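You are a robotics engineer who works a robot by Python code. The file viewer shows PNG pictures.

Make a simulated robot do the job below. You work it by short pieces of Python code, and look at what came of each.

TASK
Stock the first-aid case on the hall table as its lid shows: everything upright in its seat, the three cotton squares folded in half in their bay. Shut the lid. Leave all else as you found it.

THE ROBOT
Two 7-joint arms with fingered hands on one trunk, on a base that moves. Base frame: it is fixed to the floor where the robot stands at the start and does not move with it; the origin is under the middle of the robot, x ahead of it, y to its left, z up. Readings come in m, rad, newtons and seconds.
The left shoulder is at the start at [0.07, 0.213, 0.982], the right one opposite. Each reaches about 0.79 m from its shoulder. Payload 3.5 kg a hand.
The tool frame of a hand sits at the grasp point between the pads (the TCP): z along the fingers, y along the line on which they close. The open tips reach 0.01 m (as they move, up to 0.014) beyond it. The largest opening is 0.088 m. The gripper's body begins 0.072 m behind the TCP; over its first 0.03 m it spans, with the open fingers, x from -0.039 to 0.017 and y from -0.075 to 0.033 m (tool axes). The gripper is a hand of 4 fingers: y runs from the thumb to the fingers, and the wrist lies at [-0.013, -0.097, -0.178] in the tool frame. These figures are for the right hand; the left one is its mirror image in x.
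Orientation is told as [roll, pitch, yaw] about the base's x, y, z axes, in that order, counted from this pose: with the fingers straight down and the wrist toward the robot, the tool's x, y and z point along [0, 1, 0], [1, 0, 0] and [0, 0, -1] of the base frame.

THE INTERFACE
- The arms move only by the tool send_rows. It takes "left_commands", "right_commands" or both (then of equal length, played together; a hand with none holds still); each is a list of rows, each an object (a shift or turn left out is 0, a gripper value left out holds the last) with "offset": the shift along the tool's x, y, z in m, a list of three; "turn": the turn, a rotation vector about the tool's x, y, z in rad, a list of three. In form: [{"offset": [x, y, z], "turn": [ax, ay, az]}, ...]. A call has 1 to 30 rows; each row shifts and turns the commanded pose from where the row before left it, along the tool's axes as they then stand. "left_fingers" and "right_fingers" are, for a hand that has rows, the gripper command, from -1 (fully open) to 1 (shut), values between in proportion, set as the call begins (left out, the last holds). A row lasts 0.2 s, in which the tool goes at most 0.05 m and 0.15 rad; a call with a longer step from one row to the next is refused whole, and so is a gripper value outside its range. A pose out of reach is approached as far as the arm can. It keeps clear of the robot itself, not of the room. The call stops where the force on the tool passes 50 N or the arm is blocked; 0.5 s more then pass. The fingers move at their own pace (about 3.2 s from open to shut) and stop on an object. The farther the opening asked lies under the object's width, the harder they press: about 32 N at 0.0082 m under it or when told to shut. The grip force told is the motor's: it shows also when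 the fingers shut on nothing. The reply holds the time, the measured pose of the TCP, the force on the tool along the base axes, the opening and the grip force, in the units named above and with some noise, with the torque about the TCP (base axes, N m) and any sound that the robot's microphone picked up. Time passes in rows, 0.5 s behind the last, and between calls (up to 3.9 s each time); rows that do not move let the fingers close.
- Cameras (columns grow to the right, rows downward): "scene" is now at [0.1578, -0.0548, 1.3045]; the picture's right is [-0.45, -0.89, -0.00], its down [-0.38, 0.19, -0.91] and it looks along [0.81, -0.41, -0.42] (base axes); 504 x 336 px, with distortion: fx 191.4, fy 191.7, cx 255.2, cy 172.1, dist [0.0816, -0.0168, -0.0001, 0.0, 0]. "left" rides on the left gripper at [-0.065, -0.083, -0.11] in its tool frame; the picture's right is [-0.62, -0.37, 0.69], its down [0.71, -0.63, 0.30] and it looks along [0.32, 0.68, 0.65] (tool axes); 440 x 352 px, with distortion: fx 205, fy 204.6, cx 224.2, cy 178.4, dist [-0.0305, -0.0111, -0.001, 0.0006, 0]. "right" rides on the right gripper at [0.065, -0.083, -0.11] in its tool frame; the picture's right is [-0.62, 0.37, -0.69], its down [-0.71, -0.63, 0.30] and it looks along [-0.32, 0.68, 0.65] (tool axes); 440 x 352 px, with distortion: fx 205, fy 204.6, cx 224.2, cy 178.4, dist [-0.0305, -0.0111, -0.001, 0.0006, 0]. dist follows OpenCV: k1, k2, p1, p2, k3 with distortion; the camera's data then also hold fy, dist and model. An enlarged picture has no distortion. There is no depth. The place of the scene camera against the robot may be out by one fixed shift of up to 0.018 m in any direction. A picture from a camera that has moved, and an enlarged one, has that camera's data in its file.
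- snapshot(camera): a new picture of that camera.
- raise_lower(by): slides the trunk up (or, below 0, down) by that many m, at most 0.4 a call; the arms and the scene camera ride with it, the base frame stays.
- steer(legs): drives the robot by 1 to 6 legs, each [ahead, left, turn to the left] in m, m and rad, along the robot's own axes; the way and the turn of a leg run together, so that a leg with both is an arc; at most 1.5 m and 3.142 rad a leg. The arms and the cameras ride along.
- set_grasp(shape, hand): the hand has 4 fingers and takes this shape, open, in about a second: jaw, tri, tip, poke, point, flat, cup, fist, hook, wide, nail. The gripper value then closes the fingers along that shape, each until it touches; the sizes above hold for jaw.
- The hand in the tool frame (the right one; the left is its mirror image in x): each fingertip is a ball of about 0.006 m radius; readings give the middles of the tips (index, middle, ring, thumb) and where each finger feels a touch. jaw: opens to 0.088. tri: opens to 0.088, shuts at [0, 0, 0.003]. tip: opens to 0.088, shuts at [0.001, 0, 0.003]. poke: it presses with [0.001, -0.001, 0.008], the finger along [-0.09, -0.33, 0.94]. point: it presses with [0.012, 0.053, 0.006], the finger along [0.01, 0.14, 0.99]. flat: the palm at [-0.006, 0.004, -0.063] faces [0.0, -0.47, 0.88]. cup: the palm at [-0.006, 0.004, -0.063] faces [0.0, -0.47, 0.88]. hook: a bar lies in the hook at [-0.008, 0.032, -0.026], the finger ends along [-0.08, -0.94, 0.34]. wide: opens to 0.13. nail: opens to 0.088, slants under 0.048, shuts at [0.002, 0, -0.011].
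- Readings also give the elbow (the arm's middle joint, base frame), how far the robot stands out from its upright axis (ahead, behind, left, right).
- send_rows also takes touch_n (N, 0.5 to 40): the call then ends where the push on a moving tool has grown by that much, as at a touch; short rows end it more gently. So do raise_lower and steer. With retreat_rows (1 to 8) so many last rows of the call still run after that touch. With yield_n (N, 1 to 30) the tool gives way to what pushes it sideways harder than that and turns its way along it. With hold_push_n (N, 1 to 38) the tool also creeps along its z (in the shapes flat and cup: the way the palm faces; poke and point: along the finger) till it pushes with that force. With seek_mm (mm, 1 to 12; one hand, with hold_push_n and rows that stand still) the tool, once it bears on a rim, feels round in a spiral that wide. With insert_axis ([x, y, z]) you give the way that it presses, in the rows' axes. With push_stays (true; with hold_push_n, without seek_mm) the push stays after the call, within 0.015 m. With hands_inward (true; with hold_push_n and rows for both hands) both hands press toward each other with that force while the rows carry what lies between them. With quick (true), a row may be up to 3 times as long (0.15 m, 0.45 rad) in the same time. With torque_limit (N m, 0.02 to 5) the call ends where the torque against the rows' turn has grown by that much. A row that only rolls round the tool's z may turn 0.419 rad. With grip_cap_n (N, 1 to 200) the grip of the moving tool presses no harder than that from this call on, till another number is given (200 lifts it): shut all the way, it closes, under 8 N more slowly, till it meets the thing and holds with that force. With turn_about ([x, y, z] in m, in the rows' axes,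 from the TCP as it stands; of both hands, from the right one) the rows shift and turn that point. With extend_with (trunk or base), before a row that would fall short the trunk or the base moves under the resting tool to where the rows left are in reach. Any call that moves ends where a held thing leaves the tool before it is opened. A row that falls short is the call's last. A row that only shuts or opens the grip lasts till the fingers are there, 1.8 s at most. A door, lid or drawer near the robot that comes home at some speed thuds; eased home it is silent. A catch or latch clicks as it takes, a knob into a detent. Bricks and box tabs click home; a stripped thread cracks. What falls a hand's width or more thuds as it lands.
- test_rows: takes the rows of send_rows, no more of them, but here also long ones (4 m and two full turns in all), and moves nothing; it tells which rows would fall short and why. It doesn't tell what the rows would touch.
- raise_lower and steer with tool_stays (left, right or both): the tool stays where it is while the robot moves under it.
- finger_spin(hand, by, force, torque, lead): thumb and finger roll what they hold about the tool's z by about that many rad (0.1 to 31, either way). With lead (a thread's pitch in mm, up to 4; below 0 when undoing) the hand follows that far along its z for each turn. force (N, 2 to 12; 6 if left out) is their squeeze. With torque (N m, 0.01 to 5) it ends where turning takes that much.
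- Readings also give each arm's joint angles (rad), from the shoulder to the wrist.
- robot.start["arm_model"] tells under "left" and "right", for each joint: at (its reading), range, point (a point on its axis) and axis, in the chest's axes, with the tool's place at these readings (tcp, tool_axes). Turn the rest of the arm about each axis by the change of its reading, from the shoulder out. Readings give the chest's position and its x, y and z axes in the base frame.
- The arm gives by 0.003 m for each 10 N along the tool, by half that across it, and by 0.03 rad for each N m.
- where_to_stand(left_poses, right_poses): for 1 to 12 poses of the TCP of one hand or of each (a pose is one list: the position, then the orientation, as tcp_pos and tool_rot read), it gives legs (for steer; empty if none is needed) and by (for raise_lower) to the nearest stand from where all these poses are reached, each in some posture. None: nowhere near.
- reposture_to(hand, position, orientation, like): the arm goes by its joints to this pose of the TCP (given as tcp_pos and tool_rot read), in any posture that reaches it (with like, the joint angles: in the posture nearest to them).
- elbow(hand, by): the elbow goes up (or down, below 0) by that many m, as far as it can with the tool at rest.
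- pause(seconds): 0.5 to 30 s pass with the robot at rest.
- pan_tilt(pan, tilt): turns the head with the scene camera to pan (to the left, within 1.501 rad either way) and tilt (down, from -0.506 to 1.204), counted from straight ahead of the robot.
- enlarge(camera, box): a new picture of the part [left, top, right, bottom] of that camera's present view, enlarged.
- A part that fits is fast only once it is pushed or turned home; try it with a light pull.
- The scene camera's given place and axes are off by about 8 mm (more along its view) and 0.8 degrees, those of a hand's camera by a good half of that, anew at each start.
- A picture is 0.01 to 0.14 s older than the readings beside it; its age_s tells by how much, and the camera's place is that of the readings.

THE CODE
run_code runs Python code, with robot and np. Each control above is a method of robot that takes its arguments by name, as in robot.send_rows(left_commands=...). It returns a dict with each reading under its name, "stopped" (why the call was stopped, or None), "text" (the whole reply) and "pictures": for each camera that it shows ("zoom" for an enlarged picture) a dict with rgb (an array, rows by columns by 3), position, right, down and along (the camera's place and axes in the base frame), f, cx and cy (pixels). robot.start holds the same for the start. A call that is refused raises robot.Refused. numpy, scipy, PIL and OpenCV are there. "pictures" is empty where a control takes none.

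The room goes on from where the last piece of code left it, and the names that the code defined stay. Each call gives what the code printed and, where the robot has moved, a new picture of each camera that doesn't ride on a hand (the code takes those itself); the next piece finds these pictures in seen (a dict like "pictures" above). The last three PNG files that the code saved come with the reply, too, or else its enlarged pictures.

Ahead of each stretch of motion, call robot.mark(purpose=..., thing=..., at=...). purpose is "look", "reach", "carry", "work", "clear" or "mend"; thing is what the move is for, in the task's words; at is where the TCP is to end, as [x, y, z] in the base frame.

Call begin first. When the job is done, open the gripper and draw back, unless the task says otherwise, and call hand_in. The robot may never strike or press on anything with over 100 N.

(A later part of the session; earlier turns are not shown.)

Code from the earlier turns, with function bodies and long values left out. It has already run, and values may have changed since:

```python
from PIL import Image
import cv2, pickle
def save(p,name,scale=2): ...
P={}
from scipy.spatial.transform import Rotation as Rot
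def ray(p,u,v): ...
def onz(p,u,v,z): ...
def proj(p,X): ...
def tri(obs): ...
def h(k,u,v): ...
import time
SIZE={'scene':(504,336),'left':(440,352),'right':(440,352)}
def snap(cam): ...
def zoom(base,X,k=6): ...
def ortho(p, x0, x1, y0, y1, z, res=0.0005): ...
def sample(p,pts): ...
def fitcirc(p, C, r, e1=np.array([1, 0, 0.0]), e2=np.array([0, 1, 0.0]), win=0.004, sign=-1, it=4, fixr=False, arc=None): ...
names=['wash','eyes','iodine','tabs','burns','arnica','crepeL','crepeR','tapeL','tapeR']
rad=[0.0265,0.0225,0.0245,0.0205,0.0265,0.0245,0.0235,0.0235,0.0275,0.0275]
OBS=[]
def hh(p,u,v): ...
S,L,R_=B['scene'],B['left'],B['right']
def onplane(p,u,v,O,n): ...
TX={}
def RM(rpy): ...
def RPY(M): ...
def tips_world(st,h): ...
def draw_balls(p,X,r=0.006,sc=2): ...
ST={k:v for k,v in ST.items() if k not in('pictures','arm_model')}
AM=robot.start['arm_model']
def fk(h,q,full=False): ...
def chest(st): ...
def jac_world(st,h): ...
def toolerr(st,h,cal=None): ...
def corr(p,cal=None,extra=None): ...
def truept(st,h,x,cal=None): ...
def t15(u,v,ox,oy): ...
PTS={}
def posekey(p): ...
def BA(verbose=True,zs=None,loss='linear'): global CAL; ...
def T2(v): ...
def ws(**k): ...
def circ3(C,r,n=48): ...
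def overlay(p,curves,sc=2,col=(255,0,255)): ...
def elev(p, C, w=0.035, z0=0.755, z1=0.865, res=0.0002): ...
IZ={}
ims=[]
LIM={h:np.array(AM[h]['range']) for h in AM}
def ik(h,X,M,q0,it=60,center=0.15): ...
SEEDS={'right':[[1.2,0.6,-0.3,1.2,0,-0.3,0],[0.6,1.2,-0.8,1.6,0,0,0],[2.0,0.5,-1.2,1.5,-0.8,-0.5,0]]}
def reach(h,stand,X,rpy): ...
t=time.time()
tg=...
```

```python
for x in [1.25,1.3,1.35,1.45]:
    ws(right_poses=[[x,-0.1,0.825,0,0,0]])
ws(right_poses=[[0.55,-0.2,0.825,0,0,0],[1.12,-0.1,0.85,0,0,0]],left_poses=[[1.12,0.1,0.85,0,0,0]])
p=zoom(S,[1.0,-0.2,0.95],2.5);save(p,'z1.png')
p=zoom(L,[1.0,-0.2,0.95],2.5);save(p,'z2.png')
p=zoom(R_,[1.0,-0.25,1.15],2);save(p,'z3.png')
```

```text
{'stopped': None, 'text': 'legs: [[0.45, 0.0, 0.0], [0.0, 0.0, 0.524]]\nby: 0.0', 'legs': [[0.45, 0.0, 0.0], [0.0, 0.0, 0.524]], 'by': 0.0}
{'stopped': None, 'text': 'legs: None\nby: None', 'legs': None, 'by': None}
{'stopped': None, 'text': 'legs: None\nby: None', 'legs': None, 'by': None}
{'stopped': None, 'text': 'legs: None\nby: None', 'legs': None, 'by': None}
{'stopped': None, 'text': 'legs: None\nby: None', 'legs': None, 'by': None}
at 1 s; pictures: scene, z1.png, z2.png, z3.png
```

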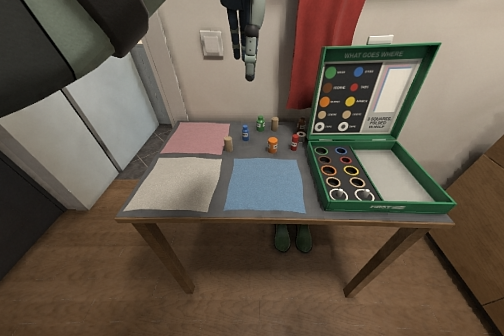

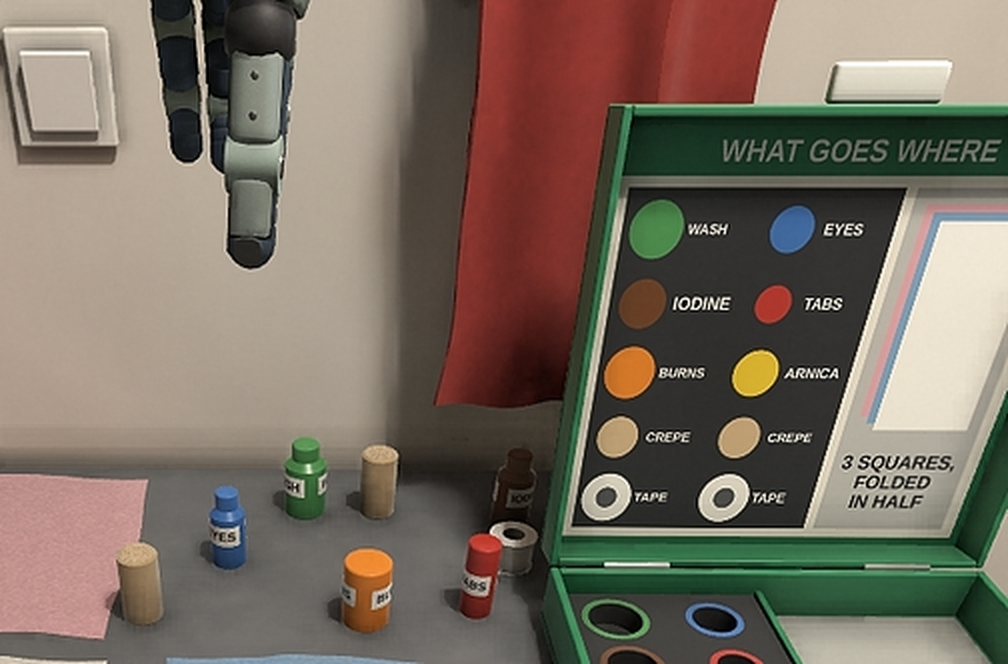

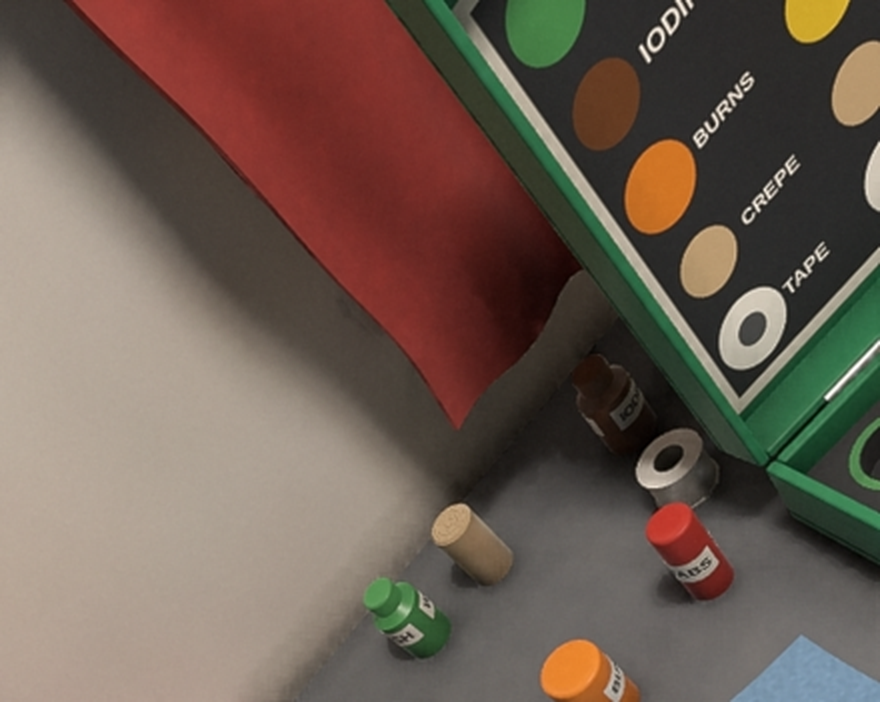

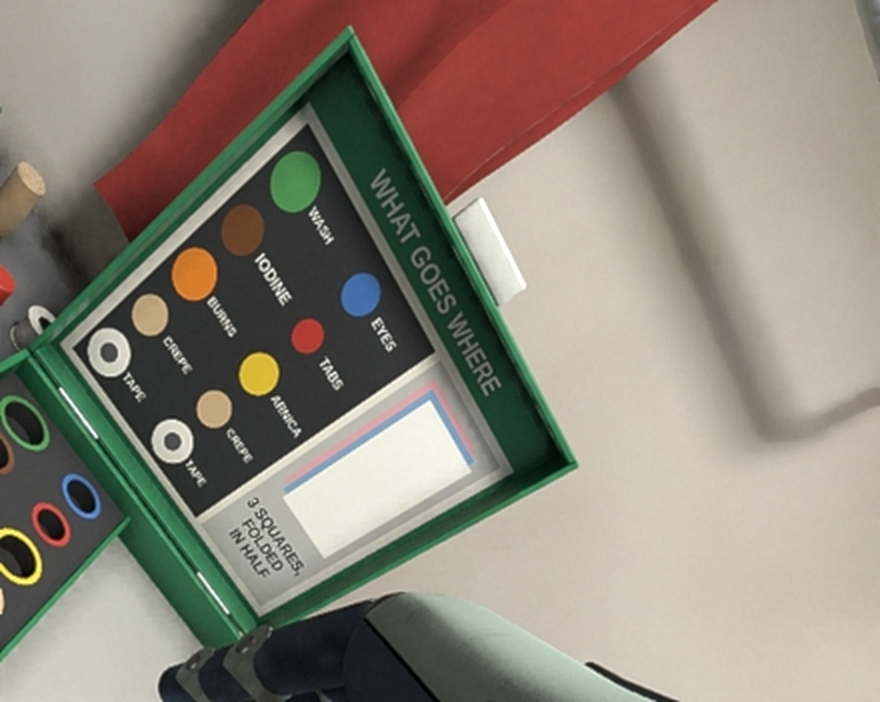

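```python
def upd(r,show=True):
    global ST
    ST={k:v for k,v in r.items() if k not in('pictures','text')}
    if show:
        print('t',r['time'],'stopped',r['stopped'],'base',r['robot x, y, heading'],'chest',r['chest position'])
        for h in['left','right']:
            print(' ',h,r[h+'_tcp_pos'],r[h+'_tool_rot'],'F',r[h+'_contact_force'],'w',r[h+'_width'],'g',r[h+'_grasp_force'],'q',r[h+'_joint angles'])
        known=('time','left_tcp','left_tool','left_contact','left_moment','left_width','left_grasp','left_shape','left_fingertips','left_joint','left_elbow','right_tcp','right_tool','right_contact','right_moment','right_width','right_grasp','right_shape','right_fingertips','right_joint','right_elbow','trunk','robot x','stands','chest','head')
        for l in r['text'].split('\n'):
            if not l.startswith(known): print('  >',l)
    return r
def snap(cam):
    r=robot.snapshot(camera=cam); p=r['pictures'][cam]; p['cam']=cam; p['st']=ST
    return p
robot.mark(purpose='reach',thing='first-aid items on the hall table',at=[0.656,-0.28,1.294])
upd(robot.raise_lower(by=0.2))
upd(robot.steer(legs=[[0.33,0.10,0.0]]))
upd(robot.pan_tilt(pan=-0.55,tilt=0.95))
B={c:snap(c) for c in SIZE}
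for c in B: save(B[c],c+'.png')
```

```text
t 4.3 stopped None base [0.0016, 0.0018, 0.003] chest [0.0026, -0.0013, 1.182]
  left [0.5084, -0.0062, 1.3742] [0.001, 0.009, 0.006] F [-0.1, 0.4, -0.5] w 0.0877 g 0.1 q [2.836, -0.312, 0.492, 0.841, 0.794, -1.246, -0.229]
  right [0.3266, -0.381, 1.2926] [0.004, 0.004, -0.009] F [0.1, 0.2, -0.2] w 0.0877 g 0.0 q [2.958, -0.246, -1.452, 1.845, -1.429, -0.712, -0.028]
t 7.5 stopped None base [0.3304, 0.0982, -0.004] chest [0.3326, 0.099, 1.182]
  left [0.8381, 0.0942, 1.3749] [0.003, 0.009, 0.006] F [-0.3, 0.6, 0.0] w 0.0877 g 0.0 q [2.836, -0.314, 0.49, 0.841, 0.794, -1.25, -0.229]
  right [0.656, -0.2802, 1.2936] [0.004, 0.004, -0.009] F [0.0, 0.2, 0.4] w 0.0877 g 0.0 q [2.962, -0.246, -1.452, 1.841, -1.431, -0.714, -0.024]
t 8.8 stopped None base [0.3304, 0.0983, -0.004] chest [0.3321, 0.0989, 1.182]
  left [0.8384, 0.0942, 1.3749] [0.003, 0.009, 0.006] F [-0.3, 0.0, -0.4] w 0.0877 g 0.0 q [2.834, -0.316, 0.487, 0.838, 0.792, -1.251, -0.229]
  right [0.6558, -0.28, 1.2936] [0.004, 0.004, -0.009] F [0.3, 0.1, 0.0] w 0.0877 g 0.0 q [2.96, -0.246, -1.45, 1.841, -1.431, -0.714, -0.024]
at 9 s; pictures: scene, scene.png, left.png, right.png
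```

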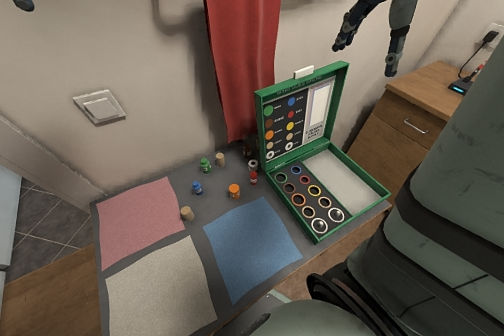

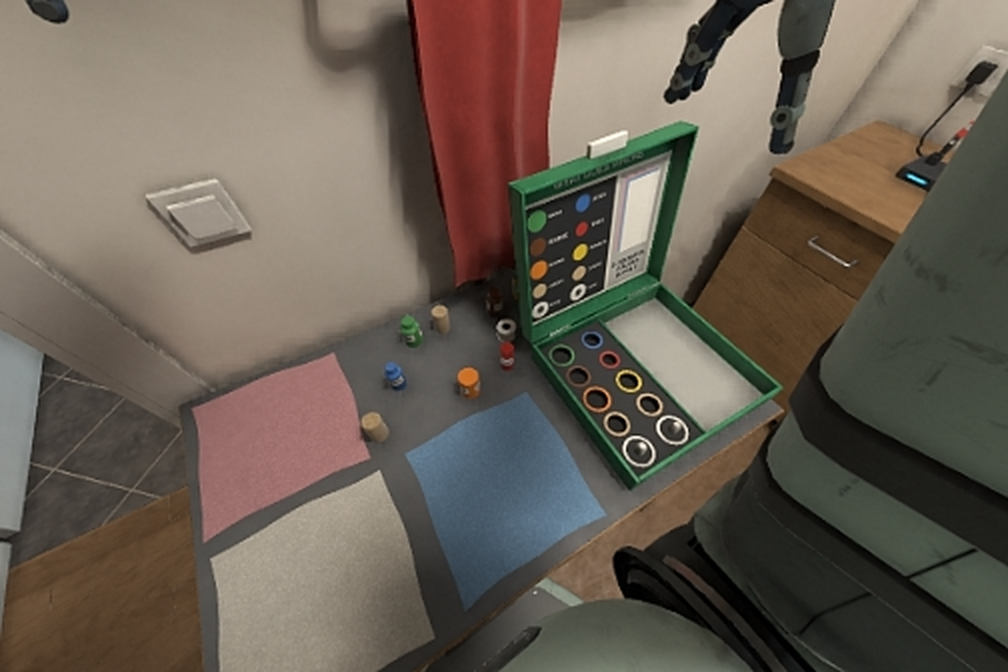

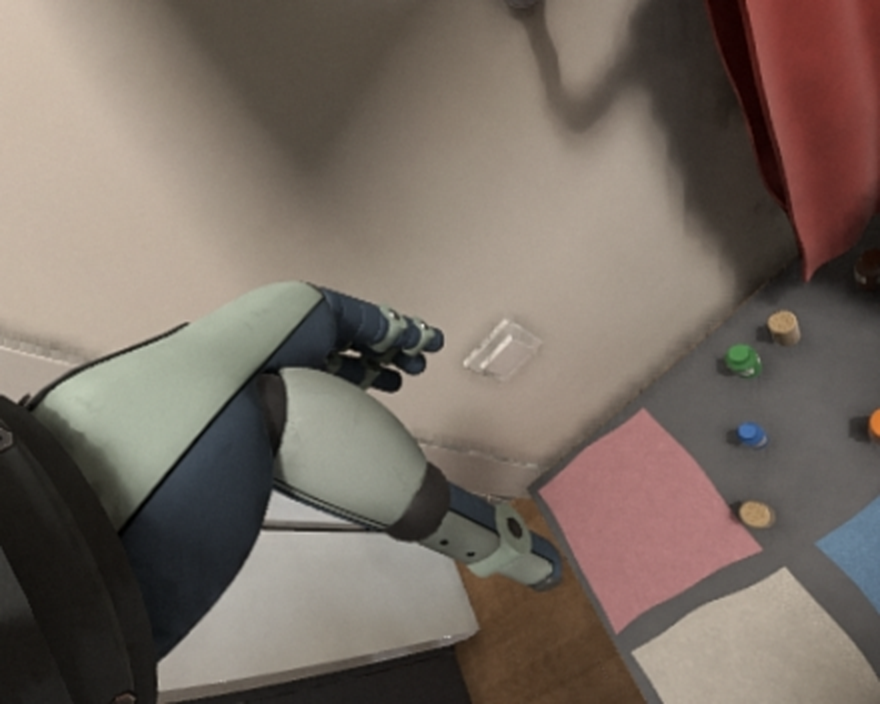

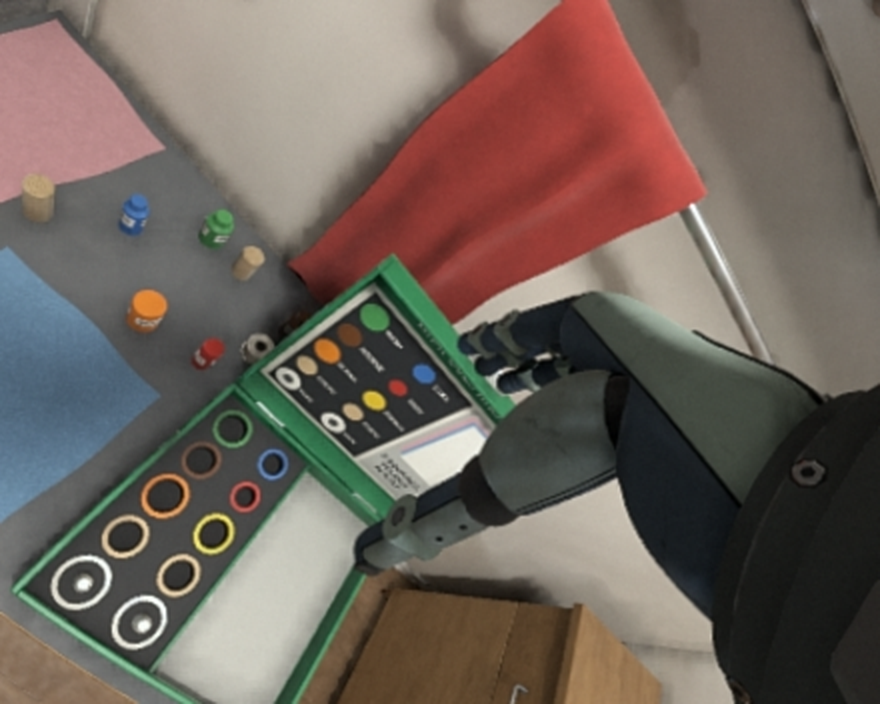

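```python
def bright(im,g=0.55): return (255*(im/255.)**g).astype(np.uint8)
p=zoom(B['scene'],[0.96,-0.25,0.81],6);P['behind1']=p
Image.fromarray(cv2.resize(bright(p['rgb']),None,fx=2.5,fy=2.5,interpolation=cv2.INTER_CUBIC)).save('z1.png')
RR=dict(zip(names,[0.0255,0.0215,0.0235,0.0195,0.0255,0.0235,0.0225,0.0225,0.0265,0.0265]))
LR={'wash':0.0186,'eyes':0.0146,'iodine':0.0166,'tabs':0.0126,'burns':0.0186,'arnica':0.0166,'crepeL':0.0156,'crepeR':0.0156,'tapeL':0.0196,'tapeR':0.0196}
def inview(p,X,m=12):
    W,H=SIZE[p['cam']];u,v=proj(p,X)[0];d=np.array(X)-p['position']
    return m<u<W-m and m<v<H-m and d@p['along']>0.55*np.linalg.norm(d)
def autok(base,X,r):
    d=np.array(X)-base['position'];D=np.linalg.norm(d);c=d@base['along']/D
    return float(np.clip(SIZE[base['cam']][1]/(2.8*r/D*base['f']/c**2),1.0,6))
def addfeat(base,rings=names,lid=names,verbose=True):
    out=[]
    e1=PTS['lid_wash']-PTS['lid_tapeL'];e1/=np.linalg.norm(e1);e2=PTS['lid_tapeR']-PTS['lid_tapeL'];e2-=e1*(e1@e2);e2/=np.linalg.norm(e2)
    for kind,ns in(('ring_',rings),('lid_',lid)):
        for n in ns:
            X=PTS[kind+n];r=(RR if kind=='ring_' else LR)[n]
            if not inview(corr(base),X): continue
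            if kind=='lid_':
                d=X-base['position'];d/=np.linalg.norm(d)
                if abs(d@np.cross(e1,e2))<0.3: continue
            p=zoom(base,X,autok(base,X,r));cp=corr(p)
            f=fitcirc(cp,X,r,win=0.005) if kind=='ring_' else fitcirc(cp,X,r,e1,e2,win=0.005)
            if f and f[3]>42 and abs(f[1]-r)<0.001:
                OBS.append((p,kind+n,*proj(cp,f[0])[0],0.7*max(1,p['f']/900)));out.append((kind+n,np.round((f[0]-X)*1000,1).tolist(),round(float(f[1])*1000,1)))
    if verbose: print(base['cam'],out)
    return out
for c in ['scene','right']: addfeat(B[c])
f=BA()
for k,v in PTS.items(): print(k,v)
```

```text
scene [('ring_wash', [-1.6, 0.4, 0.0], 25.4), ('ring_eyes', [-1.8, 0.7, 0.0], 21.3), ('ring_iodine', [-1.5, 0.5, 0.0], 23.4), ('ring_tabs', [-1.6, 0.6, 0.0], 19.4), ('ring_burns', [-1.2, 0.3, 0.0], 25.4), ('ring_arnica', [-1.3, 0.5, 0.0], 23.4), ('ring_crepeL', [-1.2, 0.5, 0.0], 22.4), ('ring_crepeR', [-1.3, 0.7, 0.0], 22.4), ('ring_tapeL', [-1.3, 0.5, 0.0], 26.4), ('ring_tapeR', [-1.2, 0.6, 0.0], 26.4), ('lid_wash', [-0.3, -0.9, -1.9], 18.3), ('lid_eyes', [-0.4, -1.2, -2.0], 14.6), ('lid_iodine', [-0.4, -1.3, -2.1], 16.5), ('lid_tabs', [-0.4, -1.1, -2.1], 12.6), ('lid_burns', [-0.4, -0.9, -1.9], 18.4), ('lid_arnica', [-0.4, -1.3, -2.4], 16.5), ('lid_crepeL', [-0.4, -0.9, -2.1], 15.5), ('lid_crepeR', [-0.5, -1.2, -2.4], 15.5), ('lid_tapeL', [-0.4, -1.0, -2.3], 19.4), ('lid_tapeR', [-0.4, -1.0, -2.3], 19.4)]
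right [('ring_wash', [-4.3, -2.8, 0.0], 25.3), ('ring_eyes', [-4.4, -2.4, 0.0], 21.3), ('ring_iodine', [-4.0, -2.8, 0.0], 23.3), ('ring_tabs', [-4.1, -2.3, 0.0], 19.3), ('ring_burns', [-3.6, -3.1, 0.0], 25.4), ('ring_arnica', [-3.6, -2.6, 0.0], 23.4), ('ring_crepeL', [-3.2, -2.7, 0.0], 22.3), ('ring_crepeR', [-3.4, -2.4, 0.0], 22.3), ('ring_tapeL', [-3.3, -2.7, 0.0], 26.4), ('ring_tapeR', [-3.2, -2.3, 0.0], 26.4), ('lid_iodine', [-1.1, -3.8, -5.9], 16.6), ('lid_tabs', [-1.1, -4.4, -5.7], 12.7)]
cost 18.49484886000905 rms 0.1649774164235773 tips [-1.2  0.7 -0.2 -0.2  1.2  0.5 -0.4  0.2  1.6  0.1 -0.2 -0.3 -0.7  0.7 -0.1  0.1 -0.5 -0.6  0.6  0.7]
{'scene': array([-0.003 ,  0.0044,  0.0067,  0.0027, -0.0017,  0.0098,  0.0068, -0.0089, -0.0014]), 'left': array([ 0.0003,  0.0026, -0.0035, -0.0014,  0.0013,  0.0006, -0.    , -0.0021,  0.0031, -0.0023, -0.0005,  0.0009,  0.0015]), 'right': array([ 0.0032, -0.0005, -0.0005, -0.0019,  0.0004, -0.0082,  0.0013, -0.0021,  0.0033,  0.0015, -0.0043, -0.0003, -0.0011])}
left [ 0.4268 -0.0718  1.2855] [ 0.2 -0.4  0.  -0.4 -0.1 -0.2] 0.22 13
right [ 0.2447 -0.3145  1.2039] [-0.3  0.1 -0.1 -0.2  0.3  0.1] 0.18 20
right [ 0.5743 -0.2145  1.4036] [ 0.1  0.4  0.1  0.4 -0.3  0.3] 0.24 12
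scene [ 0.1563 -0.0015  1.2694] [ 0.  -0.  -0.   0.2 -0.1  0. ] 0.11 20
scene [0.4589 0.052  1.4504] [-0.1 -0.  -0.  -0.1  0.2 -0. ] 0.09 20
lid_arnica [ 0.8727 -0.3671  0.9546]
lid_burns [ 0.8747 -0.2753  0.955 ]
lid_crepeL [ 0.8665 -0.2751  0.9086]
lid_crepeR [ 0.8644 -0.3667  0.9085]
lid_eyes [ 0.8891 -0.3675  1.0477]
lid_iodine [ 0.8832 -0.2756  1.0011]
lid_tabs [ 0.8806 -0.3672  1.0013]
lid_tapeL [ 0.8584 -0.2749  0.862 ]
lid_tapeR [ 0.856  -0.3665  0.8619]
lid_wash [ 0.8913 -0.2758  1.0476]
ring_arnica [ 0.6624 -0.3465  0.8054]
ring_burns [ 0.6643 -0.2713  0.8054]
ring_crepeL [ 0.6083 -0.2699  0.8054]
ring_crepeR [ 0.6064 -0.3451  0.8054]
ring_eyes [ 0.7746 -0.3494  0.8054]
ring_iodine [ 0.7204 -0.2728  0.8055]
ring_tabs [ 0.7185 -0.3479  0.8054]
ring_tapeL [ 0.5523 -0.2685  0.8054]
ring_tapeR [ 0.5504 -0.3436  0.8054]
ring_wash [ 0.7765 -0.2742  0.8054]
at 9 s; pictures: z1.png
```

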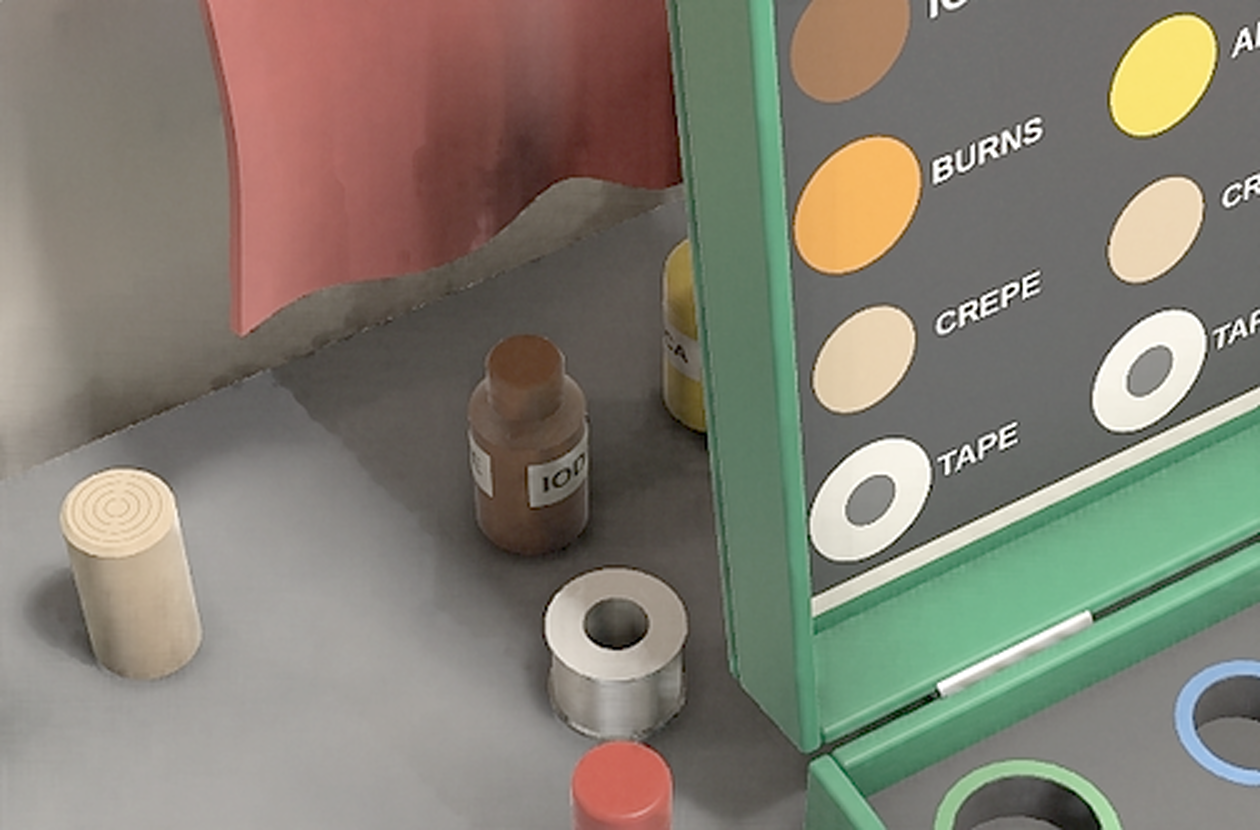

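```python
def caseframe():
    A=np.array([PTS['ring_'+n] for n in names]);O=A.mean(0)
    ex=(A[0]+A[1]-A[8]-A[9]);ex[2]=0;ex/=np.linalg.norm(ex);return O,np.stack([ex,np.cross([0,0,1],ex),[0,0,1]],1)
CO,CM=caseframe();print(CO,CM)
def toc(X): return (np.array(X)-CO)@CM
def fromc(X): return CO+np.array(X)@CM.T
cS2,cR2,cL2=[corr(B[c]) for c in['scene','right','left']]
for k in ['s1','l1','r1','s1a','s1b','s1c','s1d']: P[k]['cam']={'s':'scene','l':'left','r':'right'}[k[0]];P[k]['st']=S['st']
P['l1a']['cam']='left';P['l1a']['st']=S['st']
pa=zoom(B['scene'],fromc([0,-0.07,0]),2.6);pb=zoom(B['scene'],[0.88,-0.38,1.0],2.6);P['c2a']=pa;P['c2b']=pb
save(pa,'z1.png',2.5);save(pb,'z2.png',2.5)
```

```text
[ 0.6634 -0.3089  0.8054] [[ 0.9997  0.0256  0.    ]
 [-0.0256  0.9997  0.    ]
 [ 0.     -0.      1.    ]]
at 9 s; pictures: z1.png, z2.png
```

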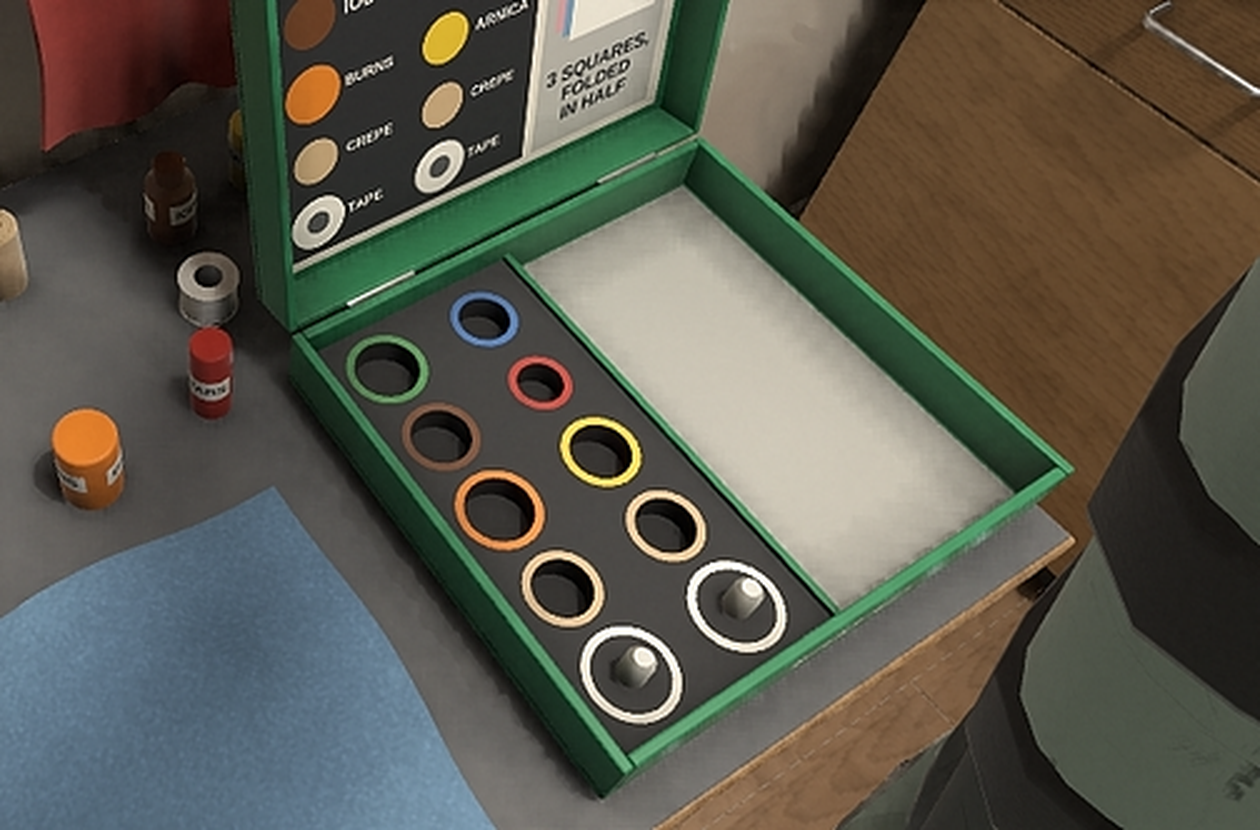

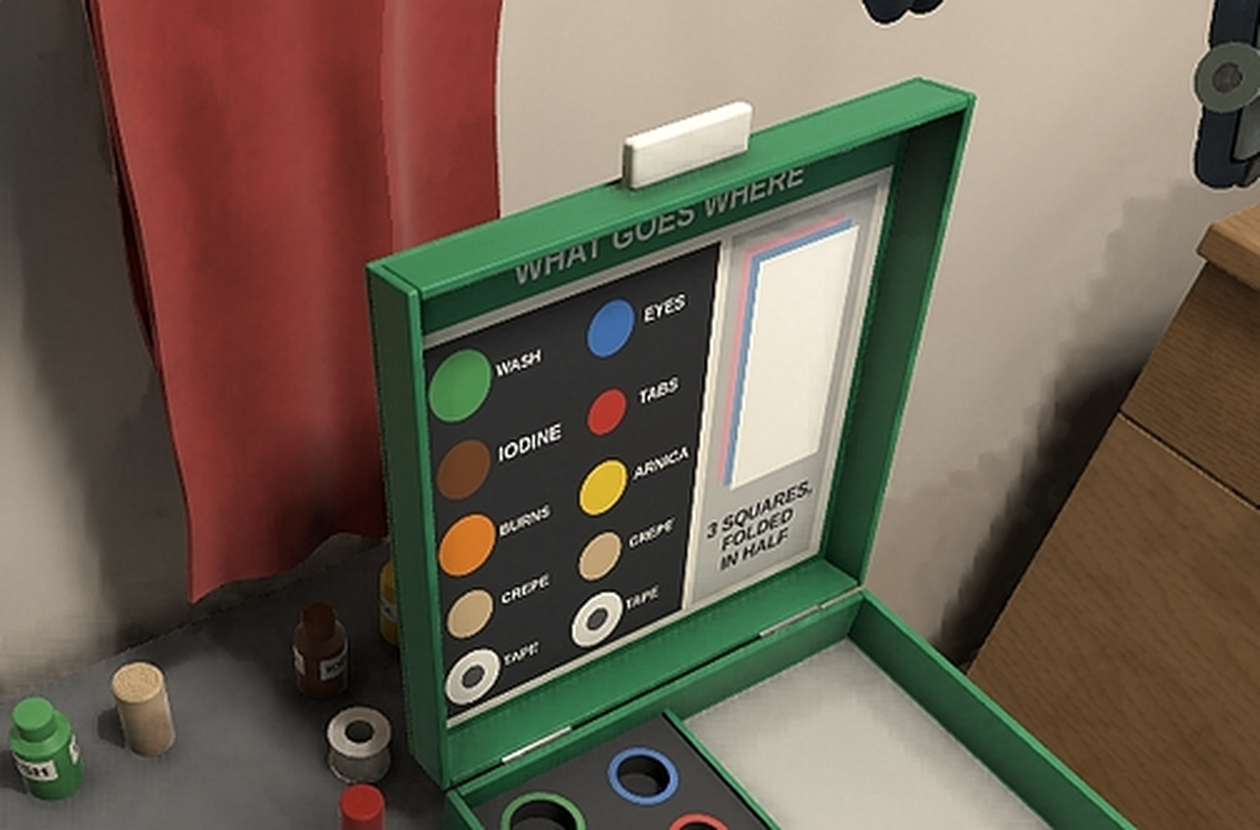

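```python
def px(p,u,v,sc): return (corr(p),(u+0.5)/sc-0.5,(v+0.5)/sc-0.5)
G={'FRtop':[('c2a',1073,468,2.5),('s1b',962,488,2)],'FLtop':[('c2a',620,778,2.5),('s1b',211,484,2)],'FLbot':[('c2a',600,797,2.5),('s1b',187,542,2)],
'BLtop':[('c2a',292,338,2.5),('s1b',87,99,2)],'BRtop':[('c2a',698,139,2.5),('s1b',622,102,2)],'bayBR':[('c2a',683,185,2.5),('s1b',587,160,2)],
'divB':[('c2a',507,256,2.5),('s1b',344,130,2)],'pegL':[('c2a',644,659,2.5),('s1b',288,411,2)],'pegR':[('c2a',752,591,2.5),('s1b',449,413,2)],
'lidTLback':[('c2b',367,267,2.5),('s1d',223,116,2)],'lidTLfront':[('c2b',411,293,2.5),('s1d',240,119,2)],'lidTRfront':[('c2b',976,97,2.5),('s1d',852,118,2)],
'handleTL':[('c2b',630,147,2.5),('s1d',477,70,2)],'handleTR':[('c2b',752,105,2.5),('s1d',605,70,2)],'handleBR':[('c2b',748,148,2.5),('s1d',591,113,2)],
'towelBL':[('c2b',191,602,2.5),('s1d',29,451,2)],'towel2':[('c2b',340,533,2.5),('s1a',850,92,2)],'tableFR':[('c2a',1074,540,2.5),('s1b',944,601,2)],'blueBR':[('c2a',274,487,2.5),('s1a',749,557,2)],
'tape1':[('c2a',208,277,2.5),('s1a',791,322,2),('l1a',427,400,2)],'tabs':[('c2a',211,343,2.5),('s1a',739,336,2),('l1a',429,517,2)],'iod':[('c2a',169,166,2.5),('s1a',802,180,2),('l1a',287,248,2)],'burns':[('c2a',85,435,2.5),('s1a',531,372,2)],
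'crepe2':[('c2b',138,680,2.5),('s1a',552,178,2),('l1a',38,516,2)],'wash':[('c2b',33,714,2.5),('s1a',420,162,2)]}
GX={}
for k,v in G.items():
    X,e=tri([px(P[a],u,w,s) for a,u,w,s in v]);GX[k]=X;print(k,X,'case',toc(X),np.round(max(e),4))
print('arnica bottom-left', onz(*px(P['behind1'],700,412,2.5),0.779))
for u,v in[(20,470),(270,368),(670,197)]: print('table back',onz(*px(P['behind1'],u,v,2.5),0.779))
Image.fromarray(np.zeros((8,8,3),np.uint8)).save('o.png')
```

```text
FRtop [ 0.5064 -0.5556  0.8244] case [-0.1506 -0.2507  0.019 ] 0.0005
FLtop [ 0.5138 -0.221   0.8224] case [-0.1518  0.0841  0.017 ] 0.0016
FLbot [ 0.5154 -0.2231  0.7763] case [-0.1501  0.082  -0.0292] 0.0002
BLtop [ 0.816  -0.2288  0.8256] case [0.1505 0.084  0.0202] 0.0004
BRtop [ 0.8073 -0.5605  0.8256] case [ 0.1503 -0.2478  0.0202] 0.0017
bayBR [ 0.8019 -0.5562  0.7853] case [ 0.1448 -0.2437 -0.0201] 0.0004
divB [ 0.8061 -0.3935  0.8073] case [ 0.1448 -0.0808  0.0019] 0.0004
pegL [ 0.5516 -0.2679  0.829 ] case [-0.1128  0.0382  0.0236] 0.0
pegR [ 0.5489 -0.3422  0.8296] case [-0.1136 -0.0362  0.0242] 0.0002
lidTLback [ 0.9064 -0.2315  1.1184] case [0.241  0.0836 0.313 ] 0.0001
lidTLfront [ 0.8725 -0.2318  1.124 ] case [0.2071 0.0824 0.3185] 0.0006
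lidTRfront [ 0.8626 -0.563   1.1242] case [ 0.2057 -0.2488  0.3188] 0.0004
handleTL [ 0.8914 -0.3625  1.1423] case [ 0.2293 -0.0477  0.3369] 0.0007
handleTR [ 0.8901 -0.4333  1.1425] case [ 0.2298 -0.1186  0.3371] 0.0001
handleBR [ 0.8871 -0.4337  1.123 ] case [ 0.2268 -0.119   0.3176] 0.0005
towelBL [ 0.9884 -0.1549  0.8771] case [0.321  0.1623 0.0717] 0.0001
towel2 [ 0.989  -0.257   0.8786] case [0.3242 0.0602 0.0732] 0.0044
tableFR [ 0.4782 -0.5586  0.7778] case [-0.1788 -0.2544 -0.0276] 0.0003
blueBR [ 0.758  -0.1797  0.7753] case [ 0.0913  0.1316 -0.0301] 0.0005
tape1 [ 0.8967 -0.2182  0.8051] case [ 0.2309  0.0966 -0.0003] 0.0006
tabs [ 0.8288 -0.1785  0.8408] case [0.162  0.1347 0.0354] 0.0014
iod [ 0.9625 -0.2294  0.8435] case [0.2969 0.0871 0.0381] 0.0014
burns [ 0.82   -0.0879  0.8295] case [0.1509 0.225  0.0241] 0.0003
crepe2 [ 0.9853 -0.1105  0.834 ] case [0.3167 0.2066 0.0286] 0.0008
wash [ 0.9888 -0.0436  0.8417] case [0.3184 0.2735 0.0363] 0.0004
arnica bottom-left [ 0.9719 -0.2949  0.779 ]
table back [ 1.0623 -0.1051  0.779 ]
table back [ 1.0594 -0.1899  0.779 ]
table back [ 1.0575 -0.3378  0.779 ]
at 9 s; pictures: o.png
```

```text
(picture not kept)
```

```python
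from scipy.spatial.transform import Slerp
ZT=0.7755
ITEMS={'wash':[0.9888,-0.0436,0.019,0.066],'eyes':[0.908,0.027,0.015,0.068],'crepe1':[0.820,0.088,0.016,0.060],'crepe2':[0.9853,-0.1105,0.016,0.060],'burns':[0.82,-0.0879,0.019,0.056],
'tabs':[0.8288,-0.1785,0.013,0.066],'iodine':[0.9625,-0.2294,0.017,0.068],'tape1':[0.8967,-0.2182,0.02,0.030],'arnica':[0.97,-0.305,0.017,0.058]}
for k in ITEMS: ITEMS[k].append(ZT)
def boxes(lid_deg=100.5):
    Bx={}
    def add(n,O,M,lo,hi): lo,hi=np.array(lo),np.array(hi);Bx[n]=(np.array(O)+M@((lo+hi)/2),M,(hi-lo)/2)
    I=np.eye(3)
    add('table',[0,0,0],I,[0.478,-0.56,0.72],[1.06,0.40,ZT]);add('wall',[0,0,0],I,[1.07,-2,0],[1.3,2,2.5])
    add('towel',[0,0,0],I,[0.985,-0.38,0.877],[1.06,-0.155,1.42])
    add('cF',CO,CM,[-0.151,-0.249,-0.03],[-0.145,0.084,0.02]);add('cB',CO,CM,[0.145,-0.249,-0.03],[0.151,0.084,0.02])
    add('cL',CO,CM,[-0.151,0.078,-0.03],[0.151,0.084,0.02]);add('cR',CO,CM,[-0.151,-0.249,-0.03],[0.151,-0.243,0.02])
    add('foam',CO,CM,[-0.145,-0.083,-0.03],[0.145,0.078,0.0]);add('floor',CO,CM,[-0.145,-0.243,-0.03],[0.145,-0.083,-0.022])
    H=fromc([0.152,0,0.021]);Ml=CM@Rot.from_euler('y',np.radians(lid_deg)).as_matrix()
    add('lidP',H,Ml,[-0.303,-0.249,0.029],[0,0.084,0.035]);add('lidL',H,Ml,[-0.303,0.078,0],[0,0.084,0.035]);add('lidR',H,Ml,[-0.303,-0.249,0],[0,-0.243,0.035])
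    add('lidT',H,Ml,[-0.303,-0.249,0],[-0.297,0.084,0.035]);add('lidB',H,Ml,[-0.006,-0.249,0],[0,0.084,0.035]);add('lidH',H,Ml,[-0.325,-0.119,0.018],[-0.303,-0.047,0.028])
    return Bx
BX=boxes()
def handsph(h,w,ring_open=False):
    S_=[];yt=w/2+0.006
    for x,o in((0.005,False),(-0.009,False),(-0.023,ring_open)):
        y=0.05 if o else yt
        pts=np.array([[x,y,0.003,0.006],[x,0.55*y+0.022,-0.025,0.008],[x-0.001,0.25*y+0.028,-0.05,0.009],[x-0.002,0.02,-0.078,0.012]])
        for a,b in zip(pts[:-1],pts[1:]): S_+=[a,(a*2+b)/3,(a+2*b)/3]
        S_.append(pts[-1])
    pts=np.array([[0,-yt,0.003,0.0065],[0,-(0.7*yt+0.014),-0.025,0.009],[0,-(0.3*yt+0.028),-0.05,0.014],[-0.003,-0.046,-0.08,0.022]])
    for a,b in zip(pts[:-1],pts[1:]): S_+=[a,(a*2+b)/3,(a+2*b)/3]
    S_.append(pts[-1])
    for x in(-0.018,-0.003):
        for y,z in((0.008,-0.09),(-0.02,-0.1),(-0.05,-0.105)): S_.append([x,y,z,0.022])
    S_+=[[-0.013,-0.066,-0.137,0.042],[-0.013,-0.097,-0.178,0.046],[0.068,-0.09,-0.118,0.027],[0.04,-0.1,-0.15,0.025]]
    S_=np.array(S_,float)
    if h=='left': S_[:,0]*=-1
    return S_
def clear(sph,skip=(),bx=None):
    out={}
    for n,(c,M,hf) in (bx or BX).items():
        if n in skip: continue
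        d=np.abs((sph[:,:3]-c)@M)-hf
        out[n]=(np.linalg.norm(np.maximum(d,0),axis=1)+np.minimum(d.max(1),0)-sph[:,3]).min()
    for n,(x,y,r,hh_,z0) in ITEMS.items():
        if n in skip: continue
        d=np.stack([np.hypot(sph[:,0]-x,sph[:,1]-y)-r,np.abs(sph[:,2]-z0-hh_/2)-hh_/2],1)
        out[n]=(np.linalg.norm(np.maximum(d,0),axis=1)+np.minimum(d.max(1),0)-sph[:,3]).min()
    return out
def wsph(h,X,M,w,ring_open=False):
    s=handsph(h,w,ring_open);return np.c_[X+s[:,:3]@M.T,s[:,3]]
def armsph(pt):
    o=[]
    for a,b,r in((pt[1],pt[3],0.06),(pt[3],pt[5],0.052)):
        for t in np.linspace(0,1,7): o.append([*(a+(b-a)*t),r])
    return np.array(o)
def pose(h): return np.array(ST[h+'_tcp_pos'],float),RM(ST[h+'_tool_rot'])
def asM(o): return np.array(o,float) if np.ndim(o)==2 else RM(o)
def dense(X0,M0,wps,blend=0.05):
    Xs=[np.array(X0,float)]+[np.array(w[0],float) for w in wps];Ms=[M0]+[asM(w[1]) for w in wps]
    n=len(Xs)-1;sl=Slerp(np.arange(n+1),Rot.from_matrix(Ms));Xs=np.array(Xs)
    Ls=[max(np.linalg.norm(Xs[i+1]-Xs[i]),0.3*np.linalg.norm(Rot.from_matrix(Ms[i].T@Ms[i+1]).as_rotvec()),1e-6) for i in range(n)]
    lin=lambda u:np.stack([np.interp(u,np.arange(n+1),Xs[:,k]) for k in range(3)],-1)
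    U=[];PX=[];cur=0.0
    for i in range(1,n+1):
        b=(wps[i-1][2] if len(wps[i-1])>2 else blend) if i<n else 0
        a=min(b/Ls[i-1],0.5 if i>1 else 0.9) if i<n else 0;c=min(b/Ls[i],0.5 if i<n-1 else 0.9) if i<n else 0
        u=np.linspace(cur,i-a,30);U+=list(u);PX+=list(lin(u))
        if i<n:
            t=np.linspace(0,1,24)[1:-1,None];PX+=list((1-t)**2*lin(i-a)+2*t*(1-t)*Xs[i]+t*t*lin(i+c));t=t[:,0];U+=list((1-t)**2*(i-a)+2*t*(1-t)*i+t*t*(i+c))
        cur=i+c
    return np.array(PX),np.clip(U,0,n),sl
def timed(PX,U,sl,step=0.045,rot=0.14,acc=0.016,N=None,end=0.0):
    Rr=sl(U);ds=np.maximum(np.linalg.norm(np.diff(PX,axis=0),axis=1),(Rr[:-1].inv()*Rr[1:]).magnitude()*step/rot)
    s=np.r_[0,np.cumsum(ds+1e-9)];Lt=s[-1]
    def prof(n):
        k=np.arange(n);return np.minimum(np.minimum((k+0.7)*acc,(n-k-0.5)*acc+end),step)
    n=1
    while prof(n).sum()<Lt: n+=1
    if N: n=max(n,N)
    v=prof(n);ss=np.cumsum(v)/v.sum()*Lt
    return np.stack([np.interp(ss,s,PX[:,k]) for k in range(3)],1),sl(np.interp(ss,s,U)).as_matrix()
def torows(X0,M0,Xs,Ms):
    rows=[];X,M=X0,M0
    for x,m in zip(Xs,Ms):
        rows.append({'offset':(M.T@(x-X)).tolist(),'turn':Rot.from_matrix(M.T@m).as_rotvec().tolist()});X,M=x,m
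    return rows
def plan(h,wps,blend=0.05,start=None,**k):
    X0,M0=start or pose(h);Xs,Ms=timed(*dense(X0,M0,wps,blend),**k);return torows(X0,M0,Xs,Ms),Xs,Ms
def check(h,Xs,Ms,w=0.088,skip=(),held=None,ring_open=True,st=None,q=None,bx=None,show=True):
    st=st or ST;c,C=chest(st);q=np.array(st[h+'_joint angles'] if q is None else q);best={};emax=0
    for i,(x,m) in enumerate(zip(Xs,Ms)):
        q,e,pt=ik(h,C.T@(x-c),C.T@m,q,it=16);emax=max(emax,e)
        sp=np.vstack([wsph(h,x,m,w,ring_open),armsph(c+pt@C.T)])
        cl=clear(sp,skip,bx)
        if held is not None:
            hs=np.c_[x+held[:,:3]@m.T,held[:,3]];cl.update({'held-'+a:b for a,b in clear(hs,skip,bx).items()})
        for n,d in cl.items():
            if n not in best or d<best[n][0]: best[n]=(d,i)
    if show: print(len(Xs),'rows; ik err',round(emax,4),'q',np.round(q,2),'elbow',np.round(c+C@pt[3],2),[(n,round(float(d)*1000),i) for n,(d,i) in sorted(best.items(),key=lambda a:a[1][0])[:6]])
    return q
def gv(w): return float(np.clip(1-w/0.044,-1,1))
def send(h,rows,w=None,g=None,show=True,**k):
    a={h+'_commands':rows}
    if w is not None: a[h+'_fingers']=gv(w)
    if g is not None: a[h+'_fingers']=g
    return upd(robot.send_rows(**a,**k),show)
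def test(h,rows): print(robot.test_rows(**{h+'_commands':rows})['text'])
rows,Xs,Ms=plan('right',[([0.80,-0.10,1.12],[0,0,-0.2],0.12),([0.965,-0.095,0.91],[0,0,-0.35])])
check('right',Xs,Ms);test('right',rows)
print(robot.set_grasp.__doc__)
```

```text
15 rows; ik err 0.0746 q [ 2.08 -0.04  0.17  1.42  0.38 -0.04  0.29] elbow [ 0.67 -0.1   1.3 ] [('towel', 13, 14), ('wall', 49, 14), ('crepe2', 66, 14), ('lidL', 75, 6), ('lidT', 75, 6), ('wash', 76, 14)]
right hand would fall short: row 3, 4, 5, 6, 7, 8, 9, 10, 11, 12, 13, 14, 15 (row 3: the arm would meet the robot's body; short by 0.042 m and 0.035 rad; another posture of the arm reaches the last pose; with extend_with the robot looks for a place from which the rows are in reach)
right fingertips at the last pose, as now bent (base frame): [[1.012, -0.106, 0.909], [1.008, -0.12, 0.908], [1.003, -0.133, 0.911], [0.917, -0.077, 0.91]]
None
at 9 s; pictures: scene
```

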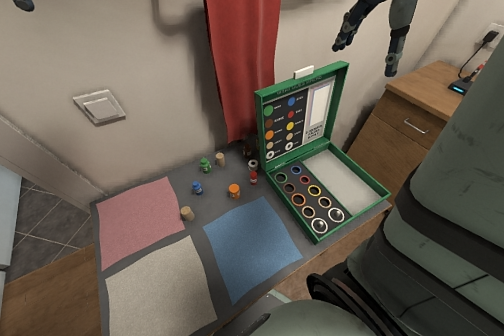

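```python
def sols(h,X,rpy,st=None,n=14,seed=0):
    st=st or ST;c,C=chest(st);rng=np.random.default_rng(seed);out=[];lo,hi=LIM[h].T
    for i in range(n):
        q,e,pt=ik(h,C.T@(np.array(X)-c),C.T@asM(rpy),rng.uniform(lo*0.8,hi*0.8),it=50,center=0.03)
        if e<0.002: out.append((q,c+C@pt[3],np.minimum(q-lo,hi-q).min()))
    out.sort(key=lambda a:a[1][2]);return out
for X,o in[([0.965,-0.095,0.91],[0,0,-0.35]),([0.606,-0.345,0.86],[0,0,0.6])]:
    for q,e,m in sols('right',X,o): print(np.round(q,2),np.round(e,2),round(m,2))
    print()
for wp in [[([0.74,-0.24,1.05],[0,0,0.0],0.12),([0.80,-0.10,0.97],[0,0,0.0],0.08)],[([0.70,-0.28,1.0],[0,0,0.3],0.12),([0.80,-0.10,0.95],[0,0,0.2],0.08)],[([0.76,-0.28,1.1],[0,0,0.5],0.12),([0.80,-0.10,0.95],[0,0,0.3],0.08)]]:
    for y in [-0.35,0.0]:
        rows,Xs,Ms=plan('right',wp+[([0.965,-0.095,0.91],[0,0,y])])
        check('right',Xs,Ms);test('right',rows)
```

```text
[ 1.14  0.42  2.32  1.19  1.33  1.07 -0.96] [ 0.66 -0.21  1.08] 0.14
[ 1.5   0.48  1.61  1.24  1.21  0.63 -0.59] [ 0.67 -0.22  1.16] 0.26
[ 1.6   0.47  1.4   1.26  1.15  0.51 -0.49] [ 0.68 -0.22  1.19] 0.32
[ 1.8   0.38  1.    1.31  0.98  0.3  -0.28] [ 0.68 -0.2   1.23] 0.49
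[ 1.84  0.35  0.91  1.33  0.93  0.25 -0.23] [ 0.68 -0.19  1.24] 0.54
[ 2.06 -0.36 -0.31  1.44 -0.07 -0.08  0.67] [ 0.66 -0.02  1.29] 0.05
[ 2.06  0.02  0.26  1.42  0.46 -0.02  0.22] [ 0.67 -0.11  1.3 ] 0.42
[ 2.09 -0.18 -0.04  1.44  0.19 -0.07  0.45] [ 0.67 -0.06  1.3 ] 0.22
[ 2.09 -0.14  0.02  1.43  0.24 -0.07  0.4 ] [ 0.67 -0.07  1.3 ] 0.27

[ 1.89  2.11  1.11  2.    0.97 -0.19 -2.27] [ 0.28 -0.38  1.13] 0.45
[ 1.47  2.04  1.27  2.02  0.67 -0.26 -2.18] [ 0.29 -0.39  1.18] 0.49
[ 1.41  2.03  1.29  2.03  0.64 -0.27 -2.17] [ 0.29 -0.39  1.19] 0.49
[ 0.67  2.    1.66  2.04  0.18 -0.31 -2.02] [ 0.34 -0.39  1.26] 0.47
[ 0.51  2.01  1.74  2.05  0.08 -0.32 -1.99] [ 0.36 -0.39  1.27] 0.47
[ 0.42  2.02  1.78  2.05  0.02 -0.32 -1.97] [ 0.36 -0.39  1.28] 0.47
[ 2.19  0.76 -1.04  1.98 -1.17 -0.13 -1.61] [ 0.57 -0.33  1.28] 0.29
[ 2.2   0.76 -1.03  1.98 -1.16 -0.14 -1.61] [ 0.57 -0.34  1.29] 0.31
[-0.86  2.34  2.11  1.99 -1.07 -0.17 -1.63] [ 0.55 -0.34  1.29] 0.22

16 rows; ik err 0.0007 q [ 2.08 -0.08  0.1   1.43  0.32 -0.05  0.34] elbow [ 0.67 -0.09  1.3 ] [('towel', 13, 15), ('lidL', 43, 7), ('wall', 49, 15), ('lidP', 65, 8), ('crepe2', 66, 15), ('lidT', 75, 7)]
right hand would fall short: row 10 (row 10: the arm would meet the robot's body; short by 0.043 m and 0.0 rad; another posture of the arm reaches the last pose; with extend_with the robot looks for a place from which the rows are in reach)
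right fingertips at the last pose, as now bent (base frame): [[1.012, -0.106, 0.909], [1.008, -0.12, 0.908], [1.003, -0.133, 0.911], [0.917, -0.077, 0.91]]
16 rows; ik err 0.0007 q [ 2.1  -0.02 -0.01  1.46 -0.    0.01  0.02] elbow [ 0.67 -0.11  1.31] [('towel', 22, 15), ('lidL', 43, 7), ('wall', 48, 15), ('lidP', 65, 8), ('crepe2', 67, 15), ('wash', 68, 15)]
right hand would fall short: row 10 (row 10: the arm would meet the robot's body; short by 0.043 m and 0.0 rad; another posture of the arm reaches the last pose; with extend_with the robot looks for a place from which the rows are in reach)
right fingertips at the last pose, as now bent (base frame): [[1.013, -0.089, 0.909], [1.014, -0.103, 0.908], [1.014, -0.117, 0.911], [0.914, -0.094, 0.91]]
17 rows; ik err 0.0008 q [ 2.09 -0.1   0.08  1.43  0.3  -0.06  0.36] elbow [ 0.67 -0.08  1.3 ] [('towel', 13, 16), ('lidL', 47, 8), ('wall', 49, 16), ('crepe2', 66, 16), ('lidP', 69, 9), ('wash', 76, 15)]
every row is in reach
right fingertips at the last pose, as now bent (base frame): [[1.012, -0.106, 0.909], [1.008, -0.119, 0.908], [1.004, -0.133, 0.911], [0.917, -0.077, 0.91]]
17 rows; ik err 0.0008 q [ 2.1  -0.04 -0.03  1.46 -0.03  0.01  0.04] elbow [ 0.67 -0.1   1.31] [('towel', 22, 16), ('lidL', 47, 9), ('wall', 48, 16), ('crepe2', 67, 16), ('wash', 68, 16), ('lidP', 69, 9)]
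every row is in reach
right fingertips at the last pose, as now bent (base frame): [[1.013, -0.089, 0.909], [1.014, -0.103, 0.908], [1.014, -0.117, 0.911], [0.914, -0.094, 0.91]]
17 rows; ik err 0.0009 q [ 2.08 -0.08  0.11  1.43  0.32 -0.05  0.34] elbow [ 0.67 -0.09  1.3 ] [('towel', 13, 16), ('lidL', 28, 7), ('lidT', 48, 6), ('wall', 49, 16), ('lidP', 53, 7), ('crepe2', 66, 16)]
every row is in reach
right fingertips at the last pose, as now bent (base frame): [[1.012, -0.106, 0.909], [1.008, -0.12, 0.908], [1.004, -0.133, 0.911], [0.918, -0.077, 0.91]]
16 rows; ik err 0.0009 q [ 2.1  -0.04 -0.04  1.46 -0.04  0.01  0.05] elbow [ 0.67 -0.1   1.31] [('towel', 22, 15), ('lidL', 28, 7), ('wall', 48, 15), ('lidT', 48, 6), ('lidP', 53, 7), ('crepe2', 67, 15)]
every row is in reach
right fingertips at the last pose, as now bent (base frame): [[1.013, -0.089, 0.909], [1.014, -0.103, 0.908], [1.014, -0.117, 0.911], [0.914, -0.094, 0.91]]
at 9 s; pictures: scene
```

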